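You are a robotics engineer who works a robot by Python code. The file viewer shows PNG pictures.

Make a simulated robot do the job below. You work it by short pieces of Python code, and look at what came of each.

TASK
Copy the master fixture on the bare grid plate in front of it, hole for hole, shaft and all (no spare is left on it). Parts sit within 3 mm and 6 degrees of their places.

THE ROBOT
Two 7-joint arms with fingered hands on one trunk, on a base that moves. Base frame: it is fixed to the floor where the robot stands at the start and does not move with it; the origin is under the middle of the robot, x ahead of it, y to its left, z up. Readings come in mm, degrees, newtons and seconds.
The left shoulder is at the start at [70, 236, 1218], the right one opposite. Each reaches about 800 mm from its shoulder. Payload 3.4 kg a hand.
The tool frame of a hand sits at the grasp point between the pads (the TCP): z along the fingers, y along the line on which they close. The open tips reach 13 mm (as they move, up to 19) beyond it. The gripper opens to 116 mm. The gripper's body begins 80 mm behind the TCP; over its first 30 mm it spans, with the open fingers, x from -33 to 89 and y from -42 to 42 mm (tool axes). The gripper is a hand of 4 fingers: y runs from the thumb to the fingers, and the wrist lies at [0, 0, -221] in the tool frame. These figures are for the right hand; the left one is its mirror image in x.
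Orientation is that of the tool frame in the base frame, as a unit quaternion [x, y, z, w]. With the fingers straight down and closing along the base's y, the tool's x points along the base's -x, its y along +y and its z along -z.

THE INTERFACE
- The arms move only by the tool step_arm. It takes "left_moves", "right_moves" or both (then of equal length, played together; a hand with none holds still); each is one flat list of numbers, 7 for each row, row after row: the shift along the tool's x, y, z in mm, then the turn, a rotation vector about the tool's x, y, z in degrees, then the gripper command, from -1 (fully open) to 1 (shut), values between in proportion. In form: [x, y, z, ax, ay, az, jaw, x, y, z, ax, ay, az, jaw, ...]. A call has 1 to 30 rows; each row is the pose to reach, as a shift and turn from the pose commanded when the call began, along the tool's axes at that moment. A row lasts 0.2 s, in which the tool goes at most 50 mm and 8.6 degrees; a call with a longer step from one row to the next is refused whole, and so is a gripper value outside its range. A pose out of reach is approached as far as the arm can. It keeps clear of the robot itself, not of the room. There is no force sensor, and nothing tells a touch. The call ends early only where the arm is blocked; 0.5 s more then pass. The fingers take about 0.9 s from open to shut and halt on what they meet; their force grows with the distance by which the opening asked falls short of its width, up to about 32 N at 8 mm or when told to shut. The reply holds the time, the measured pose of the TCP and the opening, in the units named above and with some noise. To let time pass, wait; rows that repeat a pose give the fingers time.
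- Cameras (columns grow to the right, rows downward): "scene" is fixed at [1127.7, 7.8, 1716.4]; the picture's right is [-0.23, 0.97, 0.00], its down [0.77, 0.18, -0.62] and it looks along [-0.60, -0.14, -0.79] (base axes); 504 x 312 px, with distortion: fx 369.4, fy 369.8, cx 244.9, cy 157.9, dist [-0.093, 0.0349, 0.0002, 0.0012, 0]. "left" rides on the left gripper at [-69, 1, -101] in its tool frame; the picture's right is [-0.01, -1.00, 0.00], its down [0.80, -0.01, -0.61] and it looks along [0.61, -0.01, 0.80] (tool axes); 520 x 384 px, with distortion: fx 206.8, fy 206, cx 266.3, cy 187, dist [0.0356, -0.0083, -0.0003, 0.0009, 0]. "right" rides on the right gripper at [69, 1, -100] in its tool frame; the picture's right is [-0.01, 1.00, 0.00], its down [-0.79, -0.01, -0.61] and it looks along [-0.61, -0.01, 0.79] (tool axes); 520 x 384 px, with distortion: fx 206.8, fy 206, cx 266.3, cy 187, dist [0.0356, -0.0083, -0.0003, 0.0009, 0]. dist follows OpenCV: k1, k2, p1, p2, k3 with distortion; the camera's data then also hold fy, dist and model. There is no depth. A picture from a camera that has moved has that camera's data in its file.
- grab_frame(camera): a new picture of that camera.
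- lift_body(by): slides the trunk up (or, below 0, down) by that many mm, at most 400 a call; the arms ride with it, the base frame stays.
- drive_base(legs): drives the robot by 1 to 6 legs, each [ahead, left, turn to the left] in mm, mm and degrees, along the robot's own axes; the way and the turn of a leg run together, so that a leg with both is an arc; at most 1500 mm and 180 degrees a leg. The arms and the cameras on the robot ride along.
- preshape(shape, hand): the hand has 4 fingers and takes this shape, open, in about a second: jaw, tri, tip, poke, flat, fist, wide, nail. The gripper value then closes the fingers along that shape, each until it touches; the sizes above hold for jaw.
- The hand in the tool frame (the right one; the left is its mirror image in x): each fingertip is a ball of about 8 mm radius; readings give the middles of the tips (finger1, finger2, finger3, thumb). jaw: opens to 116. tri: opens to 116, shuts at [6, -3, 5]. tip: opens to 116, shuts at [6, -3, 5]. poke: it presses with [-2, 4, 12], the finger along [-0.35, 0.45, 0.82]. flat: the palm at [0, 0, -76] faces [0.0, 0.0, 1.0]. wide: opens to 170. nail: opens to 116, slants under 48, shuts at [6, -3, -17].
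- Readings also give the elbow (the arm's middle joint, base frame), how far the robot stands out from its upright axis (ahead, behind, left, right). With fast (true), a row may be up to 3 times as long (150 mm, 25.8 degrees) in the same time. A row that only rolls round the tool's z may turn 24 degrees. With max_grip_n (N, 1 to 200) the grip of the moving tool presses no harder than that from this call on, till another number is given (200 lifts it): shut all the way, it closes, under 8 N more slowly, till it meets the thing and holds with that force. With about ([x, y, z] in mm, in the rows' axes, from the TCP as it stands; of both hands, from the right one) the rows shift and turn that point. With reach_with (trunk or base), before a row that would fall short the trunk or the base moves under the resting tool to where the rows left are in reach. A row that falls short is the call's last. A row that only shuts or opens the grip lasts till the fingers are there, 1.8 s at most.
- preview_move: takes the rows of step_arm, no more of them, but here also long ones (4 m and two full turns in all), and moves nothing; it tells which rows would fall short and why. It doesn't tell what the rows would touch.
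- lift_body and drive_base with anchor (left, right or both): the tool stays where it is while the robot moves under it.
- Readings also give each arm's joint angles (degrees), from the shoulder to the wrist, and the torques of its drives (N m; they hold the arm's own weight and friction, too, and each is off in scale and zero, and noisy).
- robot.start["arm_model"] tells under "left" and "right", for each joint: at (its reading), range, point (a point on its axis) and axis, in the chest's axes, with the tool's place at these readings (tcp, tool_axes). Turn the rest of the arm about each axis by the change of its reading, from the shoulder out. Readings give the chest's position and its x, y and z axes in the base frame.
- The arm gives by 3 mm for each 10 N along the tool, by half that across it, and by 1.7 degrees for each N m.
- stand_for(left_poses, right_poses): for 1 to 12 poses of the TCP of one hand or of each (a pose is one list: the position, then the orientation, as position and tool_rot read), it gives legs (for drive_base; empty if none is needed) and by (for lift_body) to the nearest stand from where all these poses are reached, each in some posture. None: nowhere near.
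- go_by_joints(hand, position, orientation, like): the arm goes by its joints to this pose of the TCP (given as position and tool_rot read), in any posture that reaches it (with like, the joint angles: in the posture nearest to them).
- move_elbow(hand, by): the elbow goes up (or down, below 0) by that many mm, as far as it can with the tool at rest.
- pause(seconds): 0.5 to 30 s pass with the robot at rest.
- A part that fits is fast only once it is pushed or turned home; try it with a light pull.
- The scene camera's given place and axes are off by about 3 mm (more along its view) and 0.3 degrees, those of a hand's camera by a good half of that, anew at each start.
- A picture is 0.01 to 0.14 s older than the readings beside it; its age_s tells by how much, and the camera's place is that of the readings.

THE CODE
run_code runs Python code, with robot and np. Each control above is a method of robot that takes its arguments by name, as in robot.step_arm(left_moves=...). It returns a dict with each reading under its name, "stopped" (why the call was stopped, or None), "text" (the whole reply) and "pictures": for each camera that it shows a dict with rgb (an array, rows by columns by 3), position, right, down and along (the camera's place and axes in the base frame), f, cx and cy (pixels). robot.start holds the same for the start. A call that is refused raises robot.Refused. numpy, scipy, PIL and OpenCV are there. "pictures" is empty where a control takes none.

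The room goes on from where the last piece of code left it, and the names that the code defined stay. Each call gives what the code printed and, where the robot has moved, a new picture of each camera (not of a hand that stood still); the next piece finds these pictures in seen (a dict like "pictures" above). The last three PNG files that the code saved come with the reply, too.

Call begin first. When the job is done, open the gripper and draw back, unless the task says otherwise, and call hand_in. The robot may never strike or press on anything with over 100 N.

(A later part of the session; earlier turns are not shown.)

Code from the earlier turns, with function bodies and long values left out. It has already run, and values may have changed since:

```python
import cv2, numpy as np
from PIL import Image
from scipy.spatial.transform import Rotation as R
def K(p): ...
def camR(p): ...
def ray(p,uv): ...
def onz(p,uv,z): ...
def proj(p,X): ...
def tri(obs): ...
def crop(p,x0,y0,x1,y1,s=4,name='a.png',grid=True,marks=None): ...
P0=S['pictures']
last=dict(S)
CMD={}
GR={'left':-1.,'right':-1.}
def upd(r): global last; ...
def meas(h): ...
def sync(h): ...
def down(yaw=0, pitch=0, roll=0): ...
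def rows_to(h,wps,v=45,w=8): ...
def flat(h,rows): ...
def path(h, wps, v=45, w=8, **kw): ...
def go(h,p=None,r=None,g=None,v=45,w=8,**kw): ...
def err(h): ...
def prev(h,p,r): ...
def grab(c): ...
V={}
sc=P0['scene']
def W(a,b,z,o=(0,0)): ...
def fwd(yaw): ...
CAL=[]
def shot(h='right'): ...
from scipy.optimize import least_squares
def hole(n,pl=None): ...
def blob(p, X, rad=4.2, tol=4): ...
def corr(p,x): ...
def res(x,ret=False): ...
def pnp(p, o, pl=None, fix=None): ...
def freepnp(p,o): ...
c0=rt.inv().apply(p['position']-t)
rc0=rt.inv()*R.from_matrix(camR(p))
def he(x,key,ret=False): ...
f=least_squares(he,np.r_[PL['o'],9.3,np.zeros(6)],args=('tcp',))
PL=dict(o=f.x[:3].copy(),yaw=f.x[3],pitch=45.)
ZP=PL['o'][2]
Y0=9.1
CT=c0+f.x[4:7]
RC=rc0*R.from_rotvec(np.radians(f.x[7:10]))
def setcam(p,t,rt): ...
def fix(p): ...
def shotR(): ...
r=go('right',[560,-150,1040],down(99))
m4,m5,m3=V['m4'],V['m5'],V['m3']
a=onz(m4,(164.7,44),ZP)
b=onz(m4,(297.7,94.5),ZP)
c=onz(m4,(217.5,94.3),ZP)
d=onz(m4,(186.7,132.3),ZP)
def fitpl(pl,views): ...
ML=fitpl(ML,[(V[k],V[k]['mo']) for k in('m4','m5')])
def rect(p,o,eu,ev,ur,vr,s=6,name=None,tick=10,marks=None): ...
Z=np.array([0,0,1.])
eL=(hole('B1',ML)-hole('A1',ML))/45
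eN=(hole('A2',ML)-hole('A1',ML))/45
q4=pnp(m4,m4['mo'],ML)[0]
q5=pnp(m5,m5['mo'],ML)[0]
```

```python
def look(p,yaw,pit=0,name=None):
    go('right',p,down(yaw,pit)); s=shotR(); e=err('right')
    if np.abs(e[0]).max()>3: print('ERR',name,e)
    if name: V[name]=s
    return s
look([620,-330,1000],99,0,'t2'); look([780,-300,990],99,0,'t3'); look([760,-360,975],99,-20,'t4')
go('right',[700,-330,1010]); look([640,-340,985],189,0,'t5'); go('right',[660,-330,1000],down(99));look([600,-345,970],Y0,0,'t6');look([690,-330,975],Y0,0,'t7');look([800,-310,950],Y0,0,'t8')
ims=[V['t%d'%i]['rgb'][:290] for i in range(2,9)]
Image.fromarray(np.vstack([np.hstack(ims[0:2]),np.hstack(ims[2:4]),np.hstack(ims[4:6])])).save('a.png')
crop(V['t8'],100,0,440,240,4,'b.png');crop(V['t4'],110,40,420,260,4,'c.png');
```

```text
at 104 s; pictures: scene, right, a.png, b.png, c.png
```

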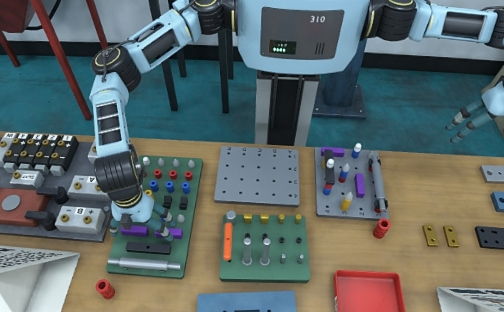

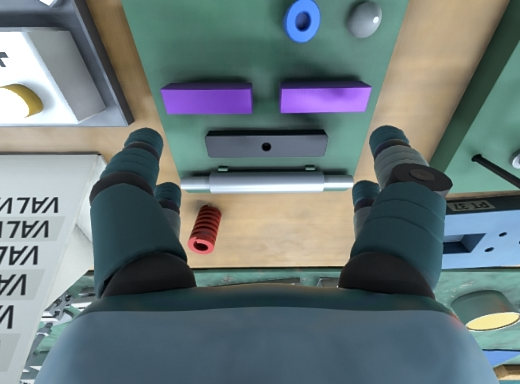

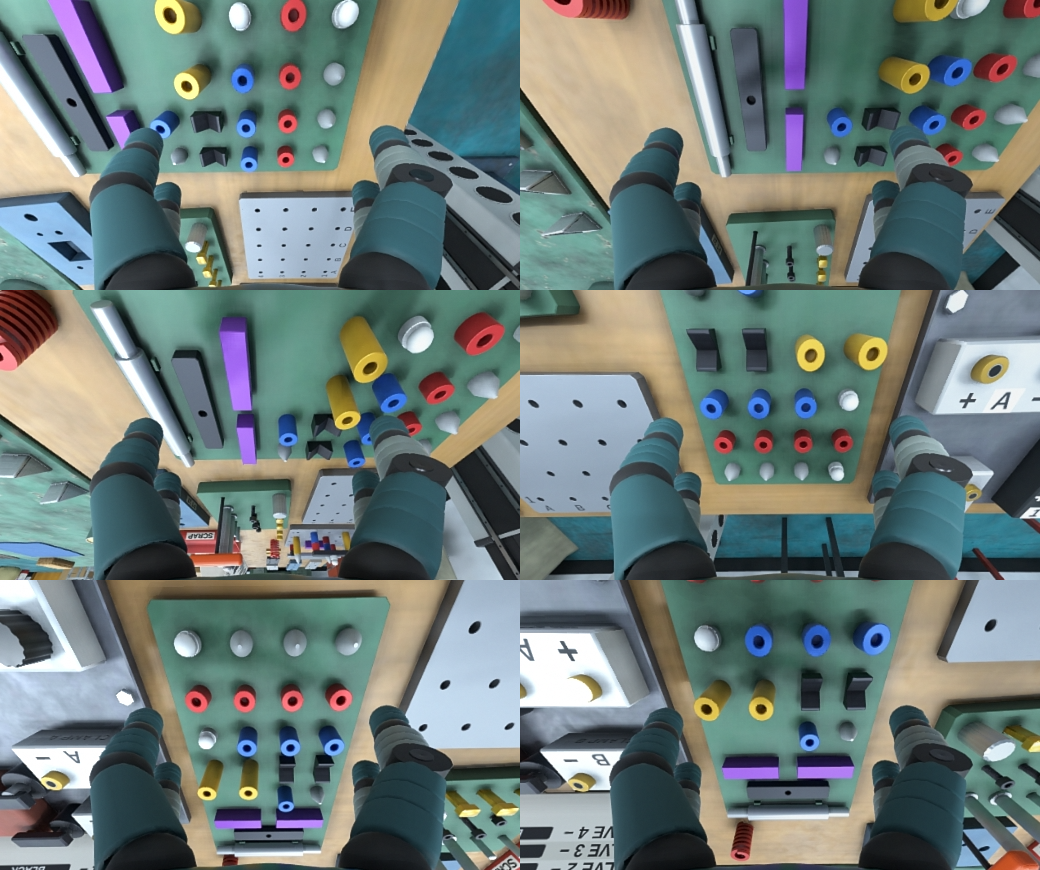

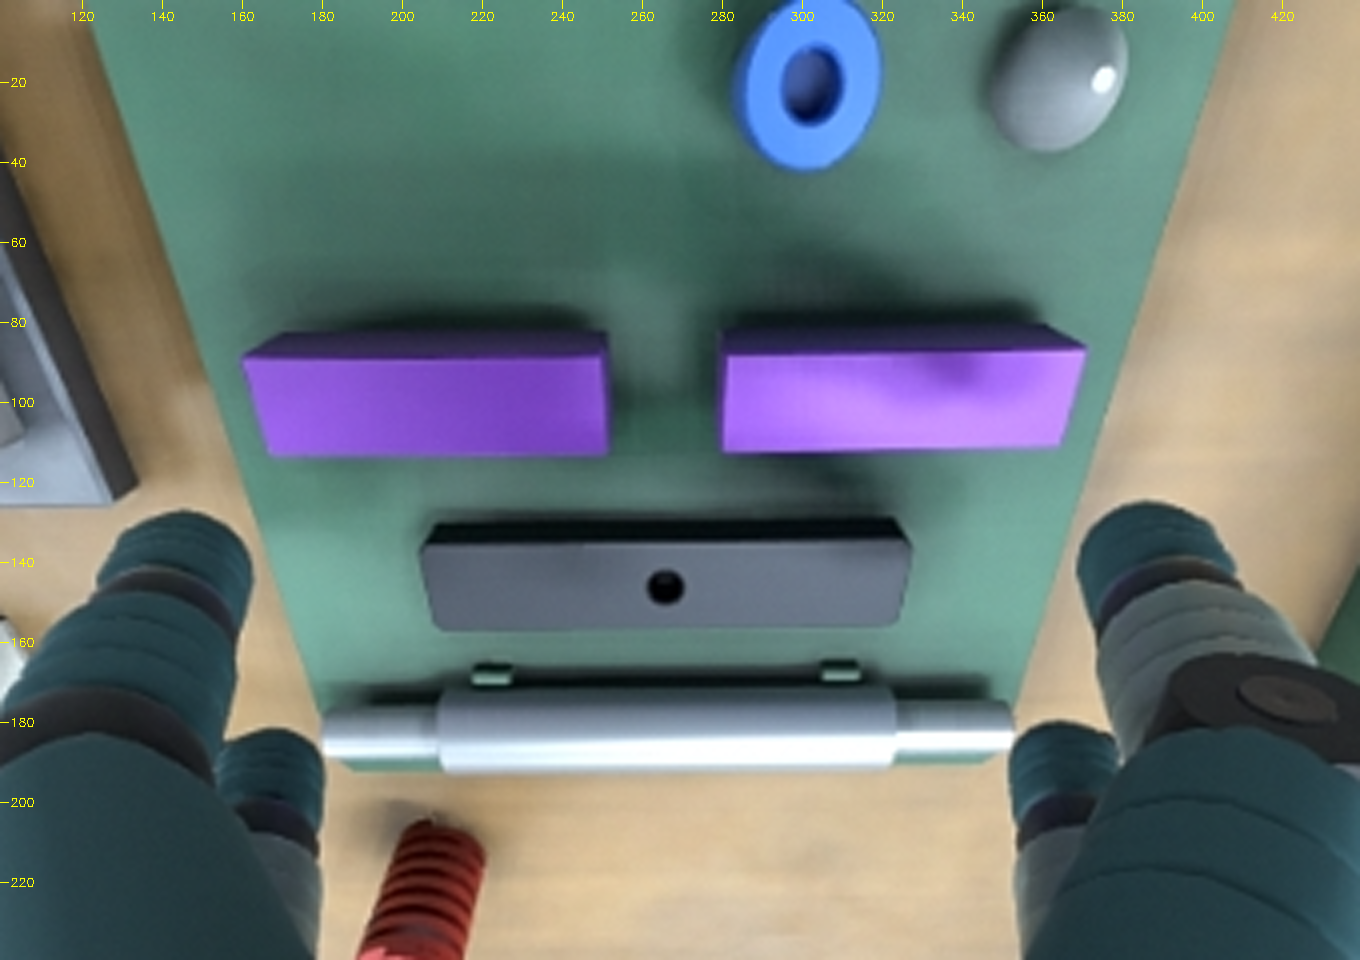

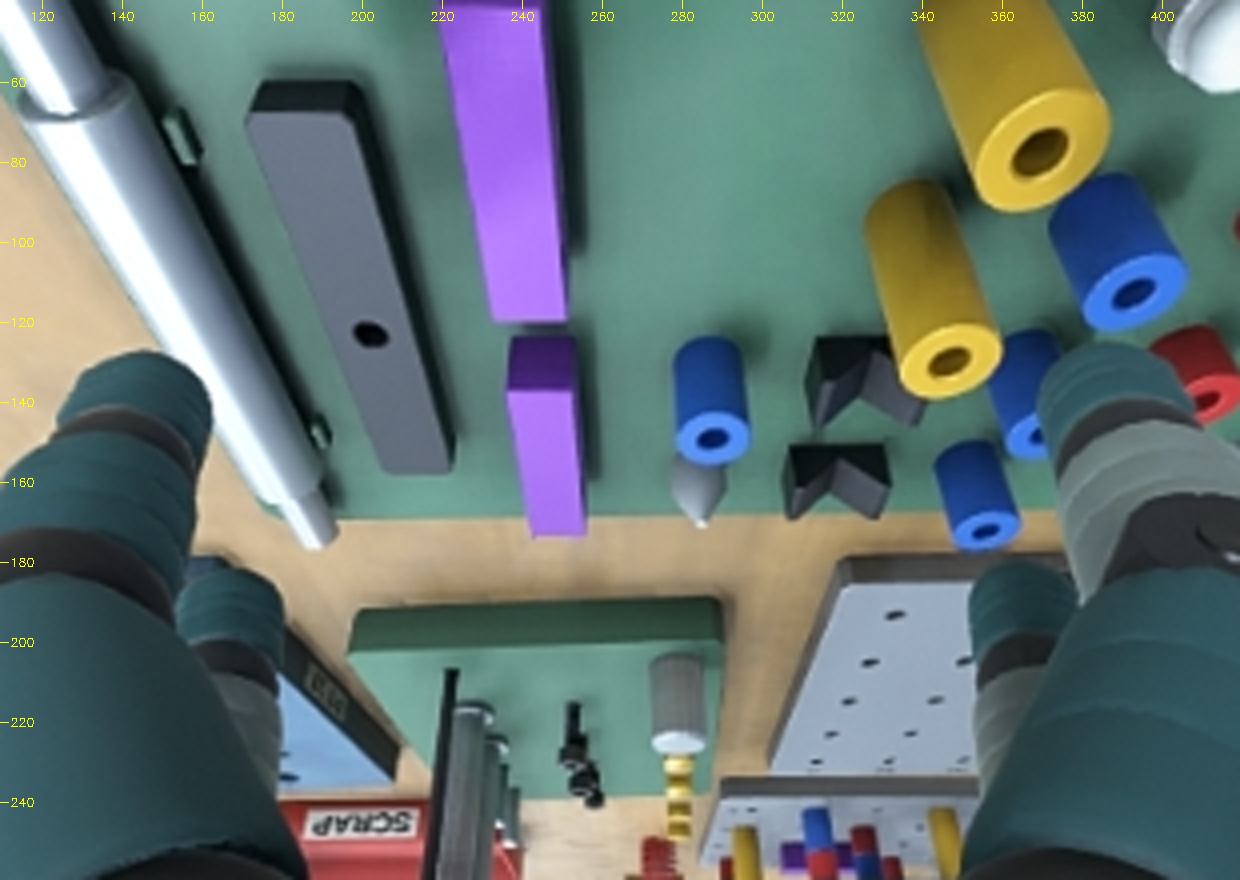

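```python
t2,t3,t4,t5,t6,t7,t8=[V['t%d'%i] for i in range(2,9)]
G={'R0':[(t6,(197,120.5)),(t5,(323,152)),(t2,(294,14))],'R3':[(t6,(341,119)),(t5,(204,153)),(t2,(286,159))],
'B1':[(t6,(246,167)),(t5,(286,117)),(t2,(242,80))],'B3':[(t6,(334,166)),(t5,(192,117)),(t2,(249,163))],
'Y0':[(t6,(208,213)),(t5,(354,63)),(t2,(171,14))],'Y1':[(t6,(249,213)),(t5,(291,64)),(t2,(186,85))],
'B4':[(t6,(286,224.5)),(t8,(302.5,21)),(t4,(287.6,148.7))],'BR':[(t8,(265.6,146.2)),(t4,(202,122.8)),(t2,(72,101))]}
TP={}
for n,o in G.items():
    X,r=tri(o)
    for it in range(3):
        ob=[(p,b[0]) for p in (t2,t3,t4,t5,t6,t7,t8) for b in [blob(p,X,tol=2.5)] if b]
        if len(ob)>1: X,r=tri(ob)
    TP[n]=X; print(n,X.round(1),len(ob),np.abs(r).max())
X,r=tri([(P0['scene'],(228,224)),(V['t1'],(520,255))]); print(X,r)
X,r=tri([(P0['scene'],(227,258)),(V['t1'],(468,290))]); print(X,r)
X,r=tri([(P0['scene'],(247,241)),(t4,(226,270))]); print(X,r)
```

```text
R0 [ 609.5 -407.8  883.6] 4 0.2
R3 [ 588.7 -277.8  884.6] 4 0.8
B1 [ 645.6 -357.3  893.7] 6 0.9
B3 [ 631.9 -270.6  893.5] 5 0.6
Y0 [ 696.2 -393.9  913.1] 5 1.0
Y1 [ 689.  -350.4  913.5] 6 1.0
B4 [ 725.5 -299.7  893. ] 5 1.1
BR [ 815.9 -307.7  876.5] 6 1.1
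[ 761.07031078 -117.10660344  985.65328265] [array([-0.5,  0.5]), array([ 3.1, -0.3])]
[832.68589412 -99.30352191 976.24883387] [array([ 0.2, -0.2]), array([-0.7,  0.1])]
[785.07101269 -67.6151156  973.3928405 ] [array([-0.1,  0.4]), array([0.4, 0.2])]
at 104 s; pictures: none, as the robot has not moved
```

```python
TO=np.mean([TP[n][:2]-W(u,v,0)[:2] for n,(u,v) in dict(R0=(0,0),R3=(0,132),B1=(44,44),B3=(44,132),Y0=(88,0),Y1=(88,44),B4=(132,88),BR=(220,66)).items()],0)
def T(u,v,h=0): return W(u,v,ZP+h,TO)
for n,(u,v) in dict(R0=(0,0),R3=(0,132),B1=(44,44),B3=(44,132),Y0=(88,0),Y1=(88,44),B4=(132,88),BR=(220,66)).items(): print(n,(TP[n]-T(u,v)).round(1))
go('right',[700,-330,1020]); go('right',[530,-110,1000],down(55))
def gv(w): return 1-2*w/116.
ims=[]
for sh in('jaw','tip'):
  upd(robot.preshape(shape=sh,hand='right')); GR['right']=-1
  row=[]
  for w in(40,28,18):
    go('right',g=gv(w)); s=shotR(); t,rt=s['pose']; print(sh,w,last['right_opening'],last['right_fingertips'])
    row.append(rect(s,t+rt.apply([19,0,0]),rt.apply([0,1,0]),rt.apply([0,0,1]),(-65,65),(-70,25),3.6))
  ims.append(np.hstack(row))
Image.fromarray(np.vstack(ims)).save('a.png')
upd(robot.preshape(shape='jaw',hand='right')); GR['right']=-1
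```

```text
R0 [ 0.2 -0.  19.9]
R3 [ 0.3 -0.3 20.9]
B1 [-0.1  0.1 30.1]
B3 [ 0.1 -0.1 29.8]
Y0 [ 0.  -0.  49.5]
Y1 [-0.2  0.  49.9]
B4 [-0.2  0.3 29.4]
BR [-0.1  0.1 12.8]
jaw 40 39.2 [[19.3, 27.9, 4.7], [-19.2, 27.6, 4.8], [-19.6, -27.7, 4.8], [18.8, -28.2, 5.2]]
jaw 28 28.4 [[19.2, 21.4, 4.0], [-19.1, 21.5, 5.3], [-19.3, -22.1, 3.6], [19.1, -22.3, 4.8]]
jaw 18 18.2 [[19.1, 16.3, 3.6], [-19.0, 17.2, 4.6], [-19.1, -17.3, 4.9], [18.9, -16.6, 5.3]]
tip 40 39.7 [[18.4, 27.2, 5.5], [-18.2, 28.4, 5.0], [-19.2, -28.2, 5.0], [19.3, -28.4, 3.8]]
tip 28 28.7 [[18.4, 22.7, 4.1], [-19.3, 21.8, 4.6], [-19.3, -21.1, 5.0], [18.9, -21.6, 5.0]]
tip 18 18.1 [[19.0, 17.0, 4.2], [-19.2, 17.1, 4.9], [-19.0, -16.2, 4.9], [18.9, -17.2, 3.9]]
at 122 s; pictures: scene, right, a.png
```

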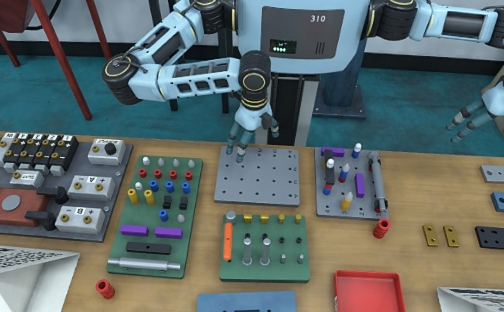

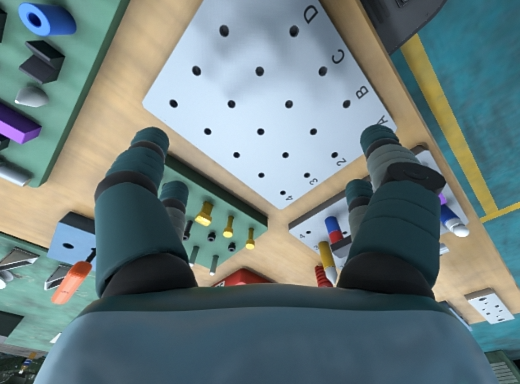

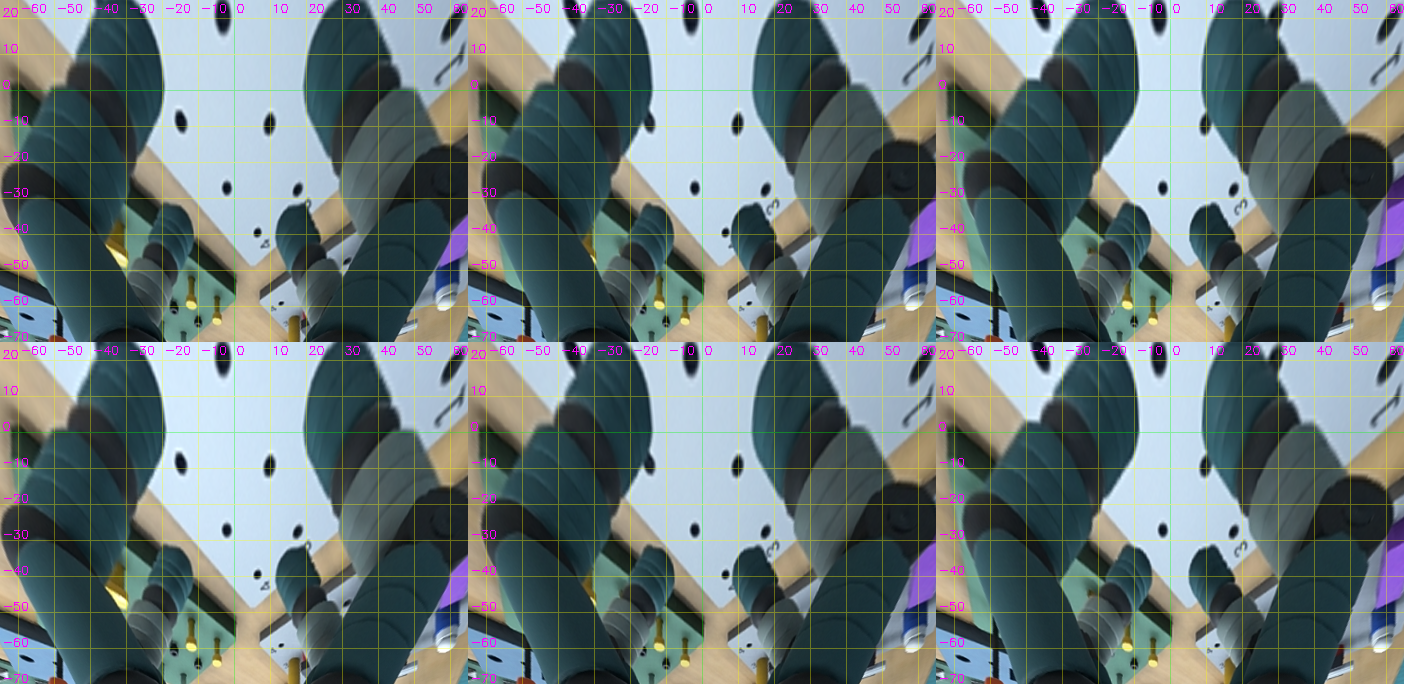

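```python
go('right',[530,-70,1050],down(99),g=gv(20))
print(prev('left',[512,40,1040],down(99,45)))
go('left',[490,250,1100],down(99,45)); go('left',[512,45,1040]); print(err('left'))
ims=[]
for w in (20,36):
    go('right',g=gv(w)); s=shot('left'); t,rt=meas('right')
    ims.append(rect(s,t+rt.apply([-19,0,0]),rt.apply([0,1,0]),rt.apply([0,0,-1]),(-75,75),(-25,130),4))
go('right',[530,-90,1050],down(9),g=gv(20)); s=shot('left'); t,rt=meas('right')
ims.append(rect(s,t,rt.apply([1,0,0]),rt.apply([0,0,-1]),(-50,100),(-25,130),4))
Image.fromarray(np.hstack(ims)).save('a.png')
```

```text
every row is in reach
left fingertips at the last pose, as now bent (base frame): [[445.0, 39.0, 1022.0], [449.0, 12.0, 1049.0], [579.0, 33.0, 1049.0], [575.0, 59.0, 1023.0]]
(array([-0.9, -1.5,  0.9]), array([ 0.05,  0.07, -0.16]))
at 134 s; pictures: scene, right, left, a.png
```

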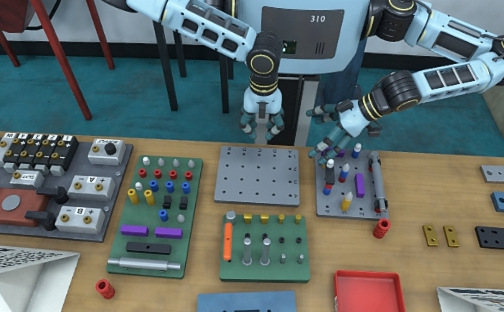

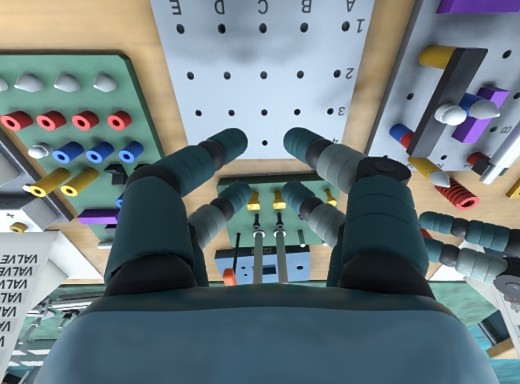

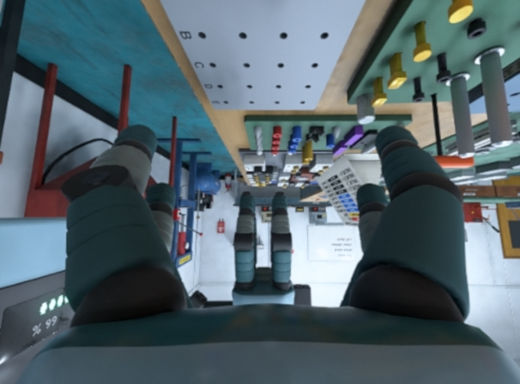

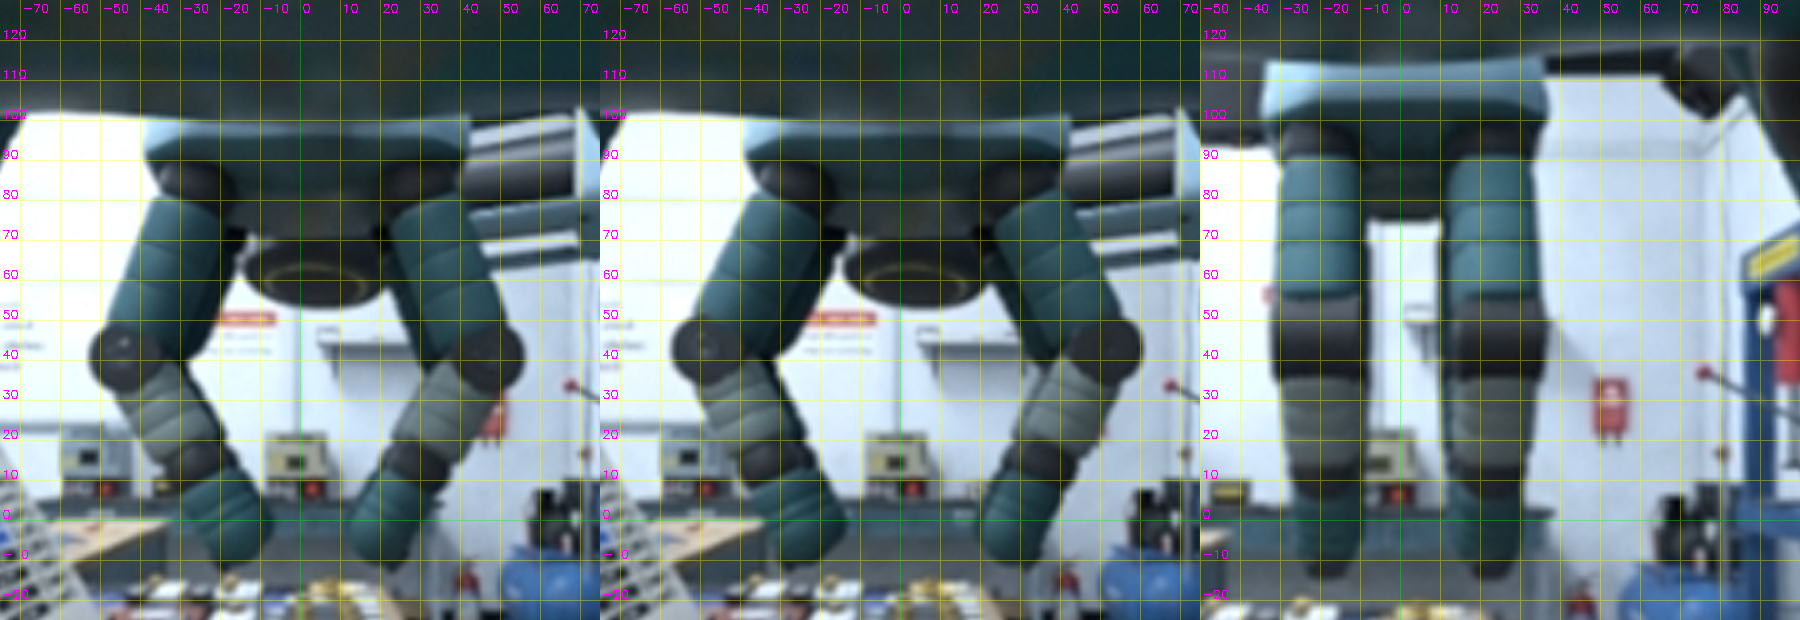

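```python
s=shot('left'); V['l1']=s
go('left',[490,250,1120]); go('left',[480,330,1130],down(45))
def side(p,X,ur=(-25,25),vr=(-10,40),s=7,**k):
    d=X-p['position']; d[2]=0; d/=np.linalg.norm(d); return rect(p,X,np.cross(d,Z),Z,ur,vr,s,**k)
go('right',[560,-230,1010],down(9),g=-1)
a=look([545,-235,950],-20,-15,'t9')
ims=[side(m3,hole('A3',ML)+Z*50),side(m3,hole('C4',ML)+Z*62),side(m3,hole('E2',ML)+Z*30),side(CAL[4],hole('A3',ML)+Z*50)]
ims2=[side(t4,T(88,132)),side(t4,T(132,132)),side(t4,T(-44,88)),side(t3,T(-44,132))]
Image.fromarray(np.vstack([np.hstack(ims),np.hstack(ims2)])).save('a.png')
crop(a,0,0,330,260,3,'b.png');
```

```text
ERR t9 (array([10.8,  3.8, 42. ]), array([ 1.07, 10.79, 19.95]))
at 142 s; pictures: scene, right, left, a.png, b.png
```

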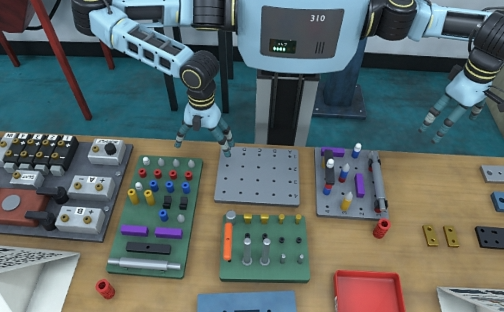

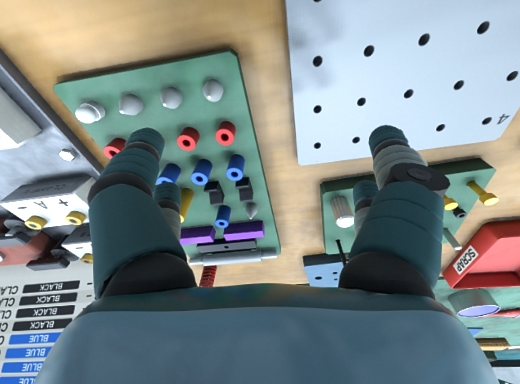

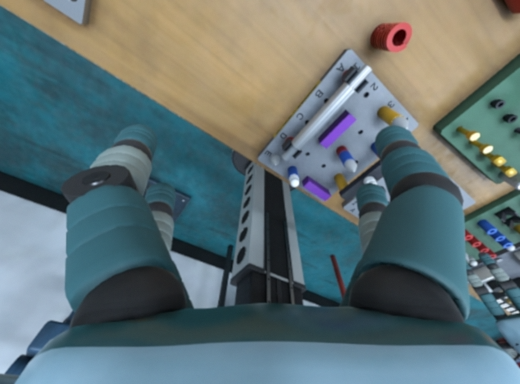

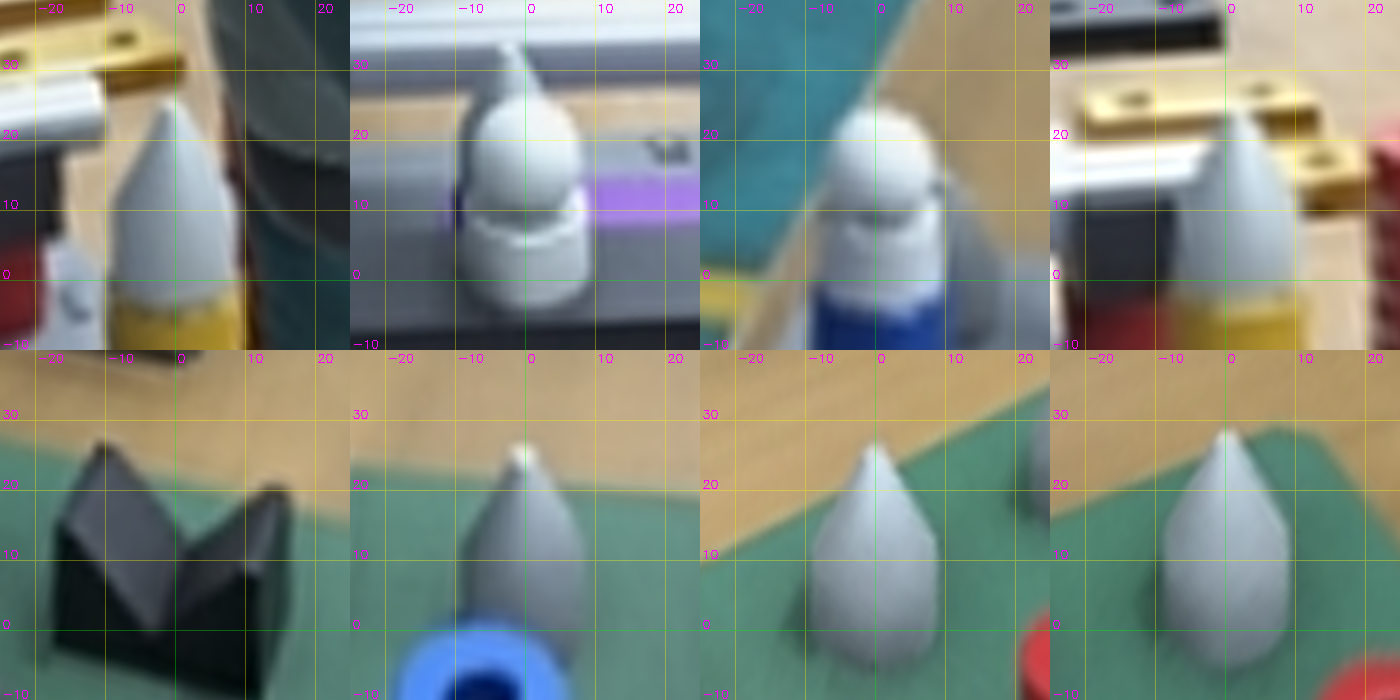

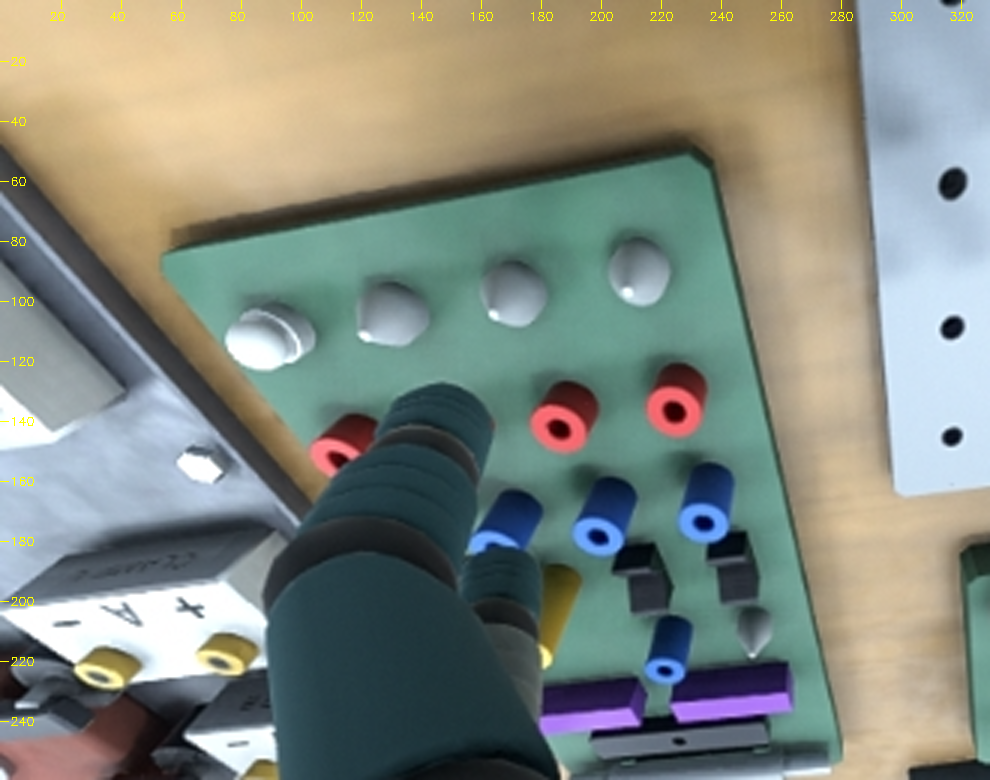

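```python
sync('right')
class Short(Exception): pass
LOG=[]
def path(h,wps,v=45,w=8,tol=6,**kw):
    g=GR[h]; W_=[]
    for wp in wps:
        wp=list(wp)
        if wp[2] is None: wp[2]=g
        g=wp[2]; W_.append(wp)
    rows=rows_to(h,W_,v,w)
    while rows:
        ch=[]
        while rows and len(ch)<30 and np.degrees((CMD[h][1].inv()*rows[0][1]).magnitude())<170: ch.append(rows.pop(0))
        r=upd(robot.step_arm(**{h+'_moves':flat(h,ch)},**kw))
        CMD[h]=(ch[-1][0],ch[-1][1]); GR[h]=ch[-1][2]
        e=err(h)
        if r['stopped'] or 'short' in r['text'] or np.linalg.norm(e[0])>tol or np.linalg.norm(e[1])>4:
            print('PROBLEM',r['stopped'],e,[l for l in r['text'].split('\n') if not l.startswith(('left_','right_','chest','robot','stands'))],last[h+'_joint angles'])
            if r['stopped'] or 'short' in r['text']: sync(h)
            raise Short()
    return r
def go(h,p=None,r=None,g=None,v=45,w=8,**kw): return path(h,[(p,r,g)],v,w,**kw)
go('right',[560,-230,1010],down(45)); print(err('right'))
# hand model: spheres in the tool frame
def hand(w,w2=None,side=1):
    out=[]
    for sx in(1,-1):
        ww=w if (sx==side or w2 is None) else w2
        tip=np.array([ww/2+8,5]); kn=np.array([45+(ww-20)*.31,-39-(ww-20)*.12]); ba=np.array([27,-80])
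        for sy in(1,-1):
            for t in np.linspace(0,1,11): q=tip+(kn-tip)*t; out.append([19*sx,sy*q[0],q[1],8.3+1.5*min(1,t*3)+2.4*(t>.85),sx if t<.35 else 0])
            for t in np.linspace(.15,1,6): q=kn+(ba-kn)*t; out.append([19*sx,sy*q[0],q[1],11.5,0])
    for x in(-18,0,18):
        for y in(-25,0,25):
            for z in(-94,-115): out.append([x,y,z,19,0])
    for x in(50,74): out.append([x,0,-106,17,0])
    for z in(-140,-170,-200,-230): out.append([0,0,z,45,0])
    return np.array(out)
def cyl(p,r,h): return ('c',np.array(p,float),r,h)
def box(p,yaw,a,b,h): return ('b',np.array(p,float),yaw,a/2,b/2,h)
def sdf(o,X):
    d=X-o[1]; h=o[-1]; dz=np.abs(d[...,2]-h/2)-h/2
    if o[0]=='c': q=np.stack([np.hypot(d[...,0],d[...,1])-o[2],dz],-1)
    else:
        c,s=np.cos(np.radians(o[2])),np.sin(np.radians(o[2]))
        q=np.stack([np.abs(d[...,0]*c+d[...,1]*s)-o[3],np.abs(-d[...,0]*s+d[...,1]*c)-o[4],dz],-1)
    return np.linalg.norm(np.maximum(q,0),axis=-1)+np.minimum(q.max(-1),0)
HT=dict(R=20,B=30,Y=50,K=25,W=25,V=18,P=20,G=12,S=22)
def shape(kind,p,yaw=0):
    # yaw: direction of the long axis
    if kind in 'RBY': return [cyl(p,10,HT[kind])]
    if kind=='K': return [cyl(p,9,14),cyl(p,6,20),cyl(p,3,25)]
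    if kind=='W': return [cyl(p,9,12),cyl(p,8,24)]
    if kind=='V': return [box(p,yaw,31,16,18)]
    if kind=='P': return [box(p,yaw,64,17,20)]
    if kind=='G': return [box(p,yaw,110,21,12)]
    if kind=='S': return [box(p,yaw,118,22,22),box(p+Z*3,yaw,180,16,16)]
POS={'W0':T(-44,0),'K0':T(-44,44),'K1':T(-44,88),'K2':T(-44,132),'R0':T(0,0),'R1':T(0,44),'R2':T(0,88),'R3':T(0,132),
'W1':T(44,0),'B0':T(44,44),'B1':T(44,88),'B2':T(44,132),'Y0':T(88,0),'Y1':T(88,44),'V0':T(88,88),'V1':T(88,132),'B3':T(132,88),'K3':T(132,132),
'P0':T(176,25),'P1':T(176,107),'G0':T(220,66),'S0':T(264,66)}
WORLD={n:shape(n[0],p,Y0 if n[0]=='V' else Y0+90) for n,p in POS.items()}
WORLD['master']=[box((hole('A1',ML)+hole('E4',ML))/2,ML['yaw'],170,215,46),cyl(hole('A3',ML),10,76),cyl(hole('C3',ML),10,76),cyl(hole('E2',ML),10,56),box(hole('C4',ML),ML['yaw'],22,112,63),cyl(hole('C4',ML),10,88)]
WORLD['master'][0]=box(hole('B1',ML)+eL*22.5,ML['yaw'],32,190,54)
WORLD['master']+=[box(hole('E3',ML)+eN*22.5,ML['yaw'],64,17,20),box(hole('B2',ML)+eL*22.5,ML['yaw'],17,64,20)]
WORLD['rack']=[box([736,-33,850],15,180,225,30),box([700,-35,850],15,100,200,75),box([790,-75,850],15,50,110,130),box([797,-108,850],15,100,24,148),cyl([937,-371,850],16,55),cyl([635,250,850],16,55)]
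WORLD['panel']=[box(W(60,-235,850,TO),Y0,330,330,65)]
WORLD['floor']=[box([600,-200,ZP-50],0,2000,2000,50)]
mk=[proj(sc,T(176,v,20)) for v in(25,107)]
a=rect(t8,T(0,0,20),W(0,1,0),W(1,0,0),(-40,170),(150,290),4)
b=rect(t8,T(0,0,12),W(0,1,0),W(1,0,0),(-40,170),(190,290),4)
Image.fromarray(np.vstack([a,b])).save('a.png')
rect(t3,T(0,0,12),W(0,1,0),W(1,0,0),(-40,170),(190,290),4,'b.png')
rect(t7,T(0,0,18),W(0,1,0),W(1,0,0),(-100,170),(20,150),4,'c.png');
```

```text
(array([ 1.4, -0.1, -1.6]), array([ 0.28, -0.38, -0.08]))
at 143 s; pictures: scene, right, a.png, b.png, c.png
```

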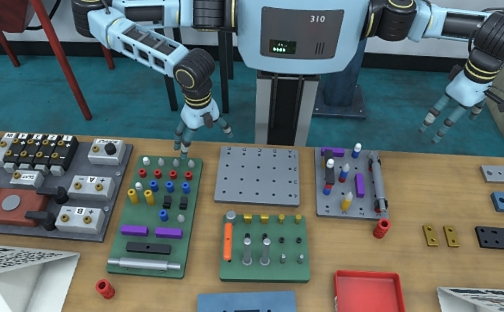

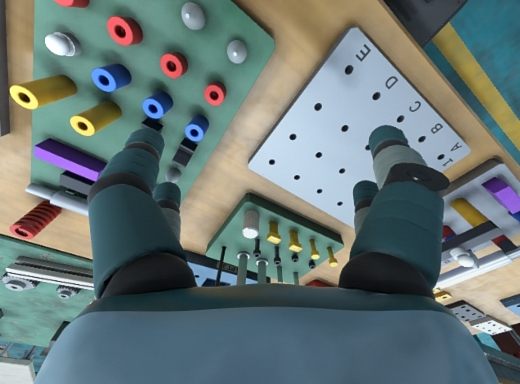

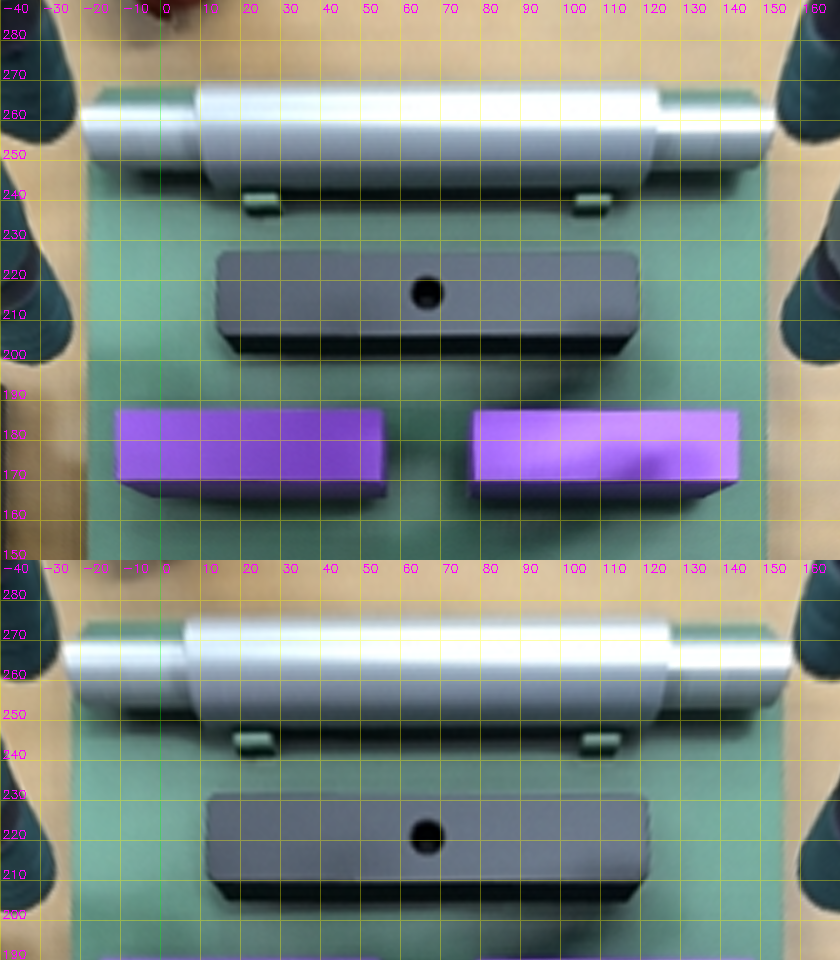

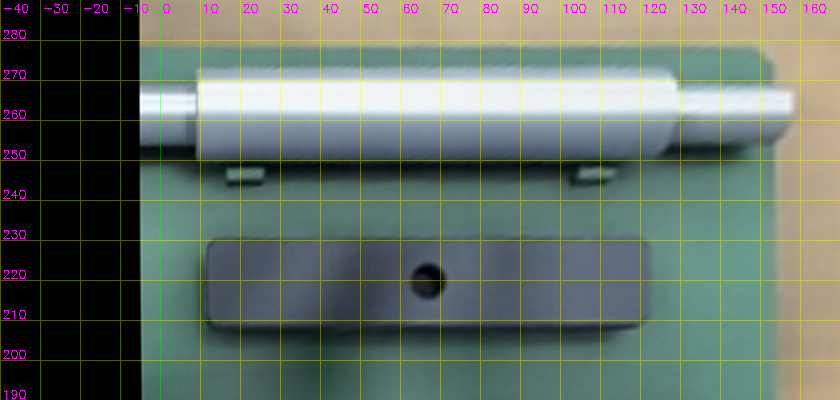

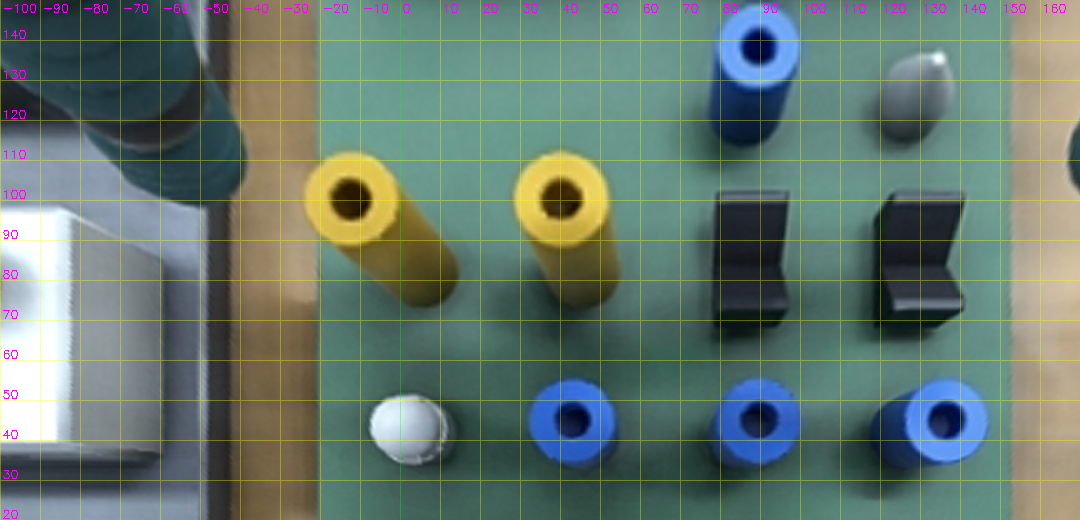

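```python
POS['P0']=T(176.5,22);POS['P1']=T(176.5,110.5);POS['S0']=T(262,66.5)
def shape(kind,p,yaw=0):
    if kind in 'RBY': return [cyl(p,10,HT[kind])]
    if kind=='K': return [cyl(p,9,14),cyl(p,6,20),cyl(p,3,25)]
    if kind=='W': return [cyl(p,9,12),cyl(p,8,24)]
    if kind=='V': return [box(p,yaw,31,18,18)]
    if kind=='P': return [box(p,yaw,67,18,21)]
    if kind=='G': return [box(p,yaw,110,22,12)]
    if kind=='S': return [box(p,yaw,118,22,22),box(p+Z*3,yaw,180,16,16)]
for n in('P0','P1','S0','V0','V1','G0'): WORLD[n]=shape(n[0],POS[n],Y0 if n[0]=='V' else Y0+90)
WORLD['panel']=[box(W(60,-218,850,TO),Y0,330,330,20),box(W(60,-235,850,TO),Y0,330,330,65)]
def clear(t,rt,w,excl=(),w2=None,side=1,world=None,sweep=(0,15,30,50),floor=False):
    world=world or WORLD
    H=hand(w,w2,side); X=t+rt.apply(H[:,:3]); X=X[None]+np.array(sweep)[:,None,None]*Z
    best=(99,None)
    for n,os_ in world.items():
        if n in excl or (n=='floor' and not floor): continue
        for o in os_:
            if o[0]=='c' and np.hypot(*(o[1]-t)[:2])>260: continue
            d=(sdf(o,X)-H[:,3]).min()
            if d<best[0]: best=(round(float(d),1),n)
    return best
def grasp_pose(p,yaw,pit=0,side=0):
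    rt=down(yaw,pit); return np.array(p)-rt.apply([19*side,0,5]),rt
for w in (24,26,28):
    print(w,clear(*grasp_pose(POS['P0']+Z*13,Y0+90),w,['P0']),clear(*grasp_pose(POS['P1']+Z*13,Y0+90),w,['P1']))
t,rt=grasp_pose(POS['P0']+Z*13,Y0+90)
go('right',[700,-330,1010],rt,g=gv(26)); go('right',t+Z*45); s=shotR(); print(err('right'),last['right_opening'])
rect(s,POS['P0']+Z*20,W(0,1,0),W(1,0,0),(-50,130),(-50,70),5,'a.png');
```

```text
24 (2.5, 'G0') (-5.3, 'B3')
26 (1.7, 'G0') (-6.1, 'B3')
28 (0.9, 'G0') (-6.8, 'B3')
(array([-1.4, -1. ,  0.1]), array([ 0.19, -0.31, -0.02])) 25.9
at 147 s; pictures: scene, right, a.png
```

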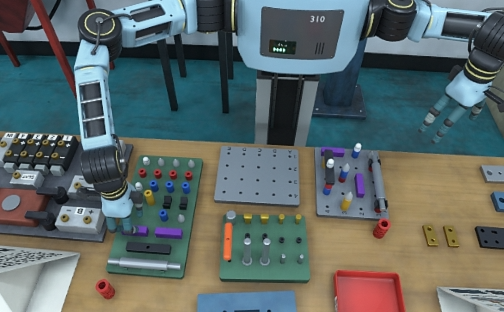

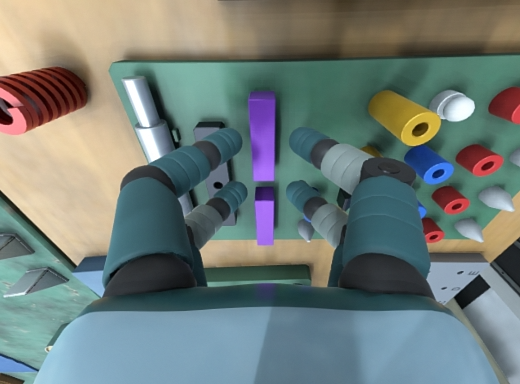

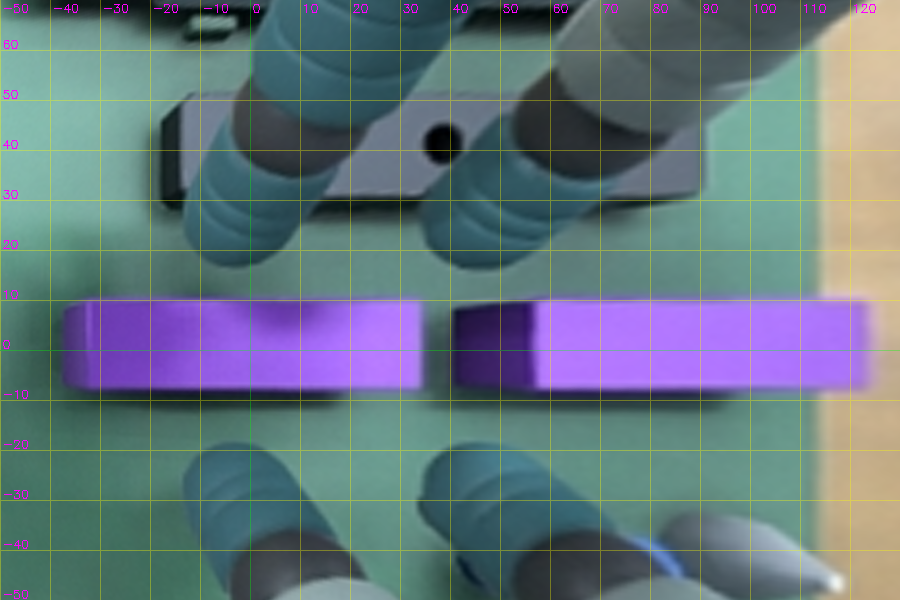

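```python
POS['P0']=T(177.5,22.3);POS['P1']=T(177.5,110.8)
t,rt=grasp_pose(POS['P0']+Z*13,Y0+90); t=t+[1.4,1.1,0]
go('right',t+Z*20); go('right',t,v=10); s0=shotR(); print(err('right'))
go('right',g=gv(10)); s1=shotR(); print(err('right'),last['right_opening'],last['right_fingertips'])
go('right',t+Z*25,v=5); s2=shotR(); print(err('right'),last['right_opening'],last['right_fingertips'])
Image.fromarray(np.hstack([crop(s,190,40,340,260,3,None) for s in(s0,s1,s2)])).save('a.png')
```

```text
(array([-0.4,  0.2,  0. ]), array([ 0.19, -0.31, -0.02]))
(array([-0.7,  0.1, -0.4]), array([ 0.1 , -0.24, -0.02])) 16.1 [[19.6, 14.2, 3.7], [-19.1, 14.5, 4.0], [-19.6, -13.8, 4.4], [19.0, -14.1, 3.5]]
(array([ 0.4, -1.2, -1.5]), array([ 0.19, -0.31, -0.02])) 16.1 [[19.6, 14.2, 3.7], [-19.1, 14.5, 4.0], [-19.3, -12.9, 4.1], [19.0, -14.1, 3.5]]
at 153 s; pictures: scene, right, a.png
```

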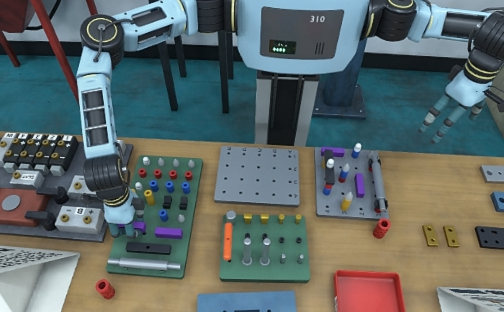

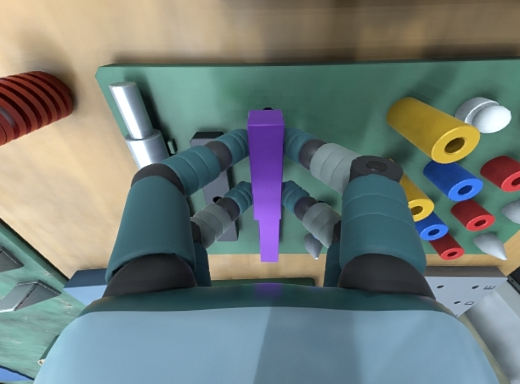

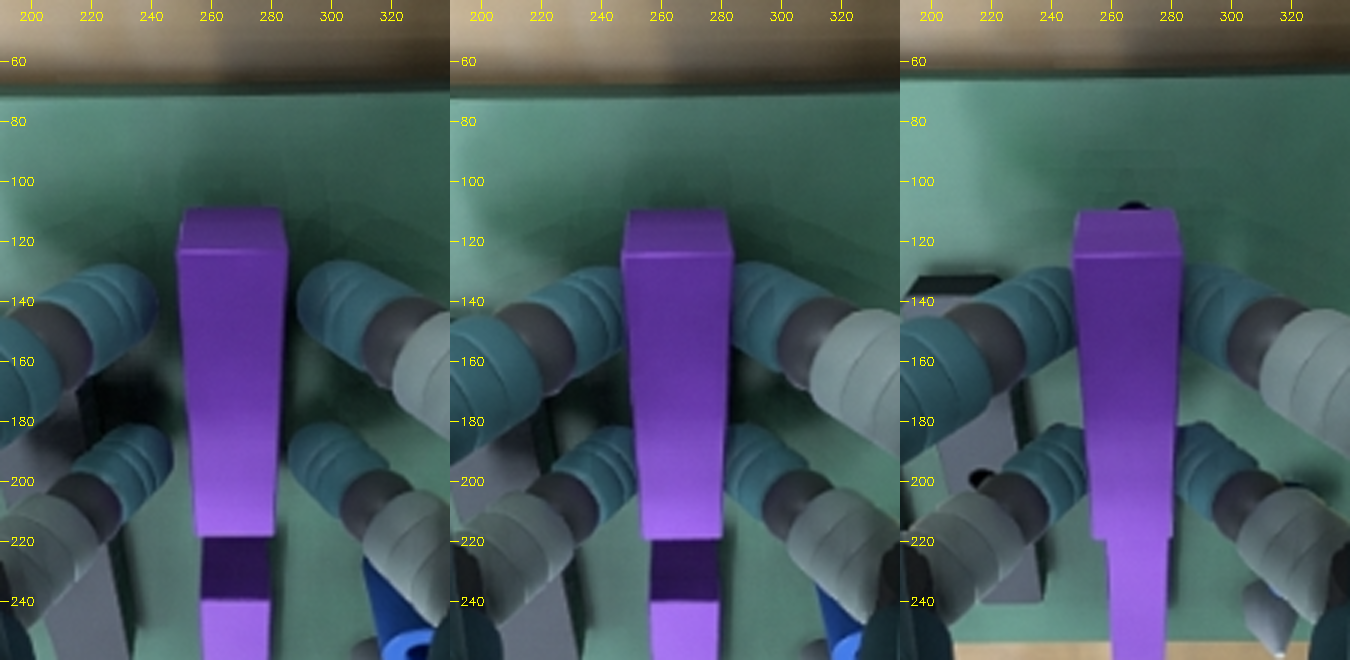

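```python
HOLD=dict(n='P0')
WORLD.pop('P0')
path('right',[(t+Z*120,None,None),([540,-80,1020],down(Y0+180),None)]); print(err('right'),last['right_joint angles'])
go('left',[490,250,1100],down(99,45)); go('left',[520,25,1010]); print(err('left'))
sl=shot('left'); sr=shotR(); t_,rt_=sr['pose']
a=rect(sl,t_,rt_.apply([1,0,0]),rt_.apply([0,0,-1]),(-55,55),(-50,25),8,'a.png')
rect(sr,t_+rt_.apply([0,0,-2]),rt_.apply([1,0,0]),rt_.apply([0,1,0]),(-45,45),(-20,20),10,'b.png');
```

```text
(array([ 0.9, -0.4,  0.1]), array([ 0.24, -0.1 , -0.15])) [115.1, 35.7, -108.8, 128.3, -76.3, 74.8, -1.5]
(array([-1.1, -2. , -1.2]), array([ 0.31, -0.04,  0.16]))
at 163 s; pictures: scene, right, left, a.png, b.png
```

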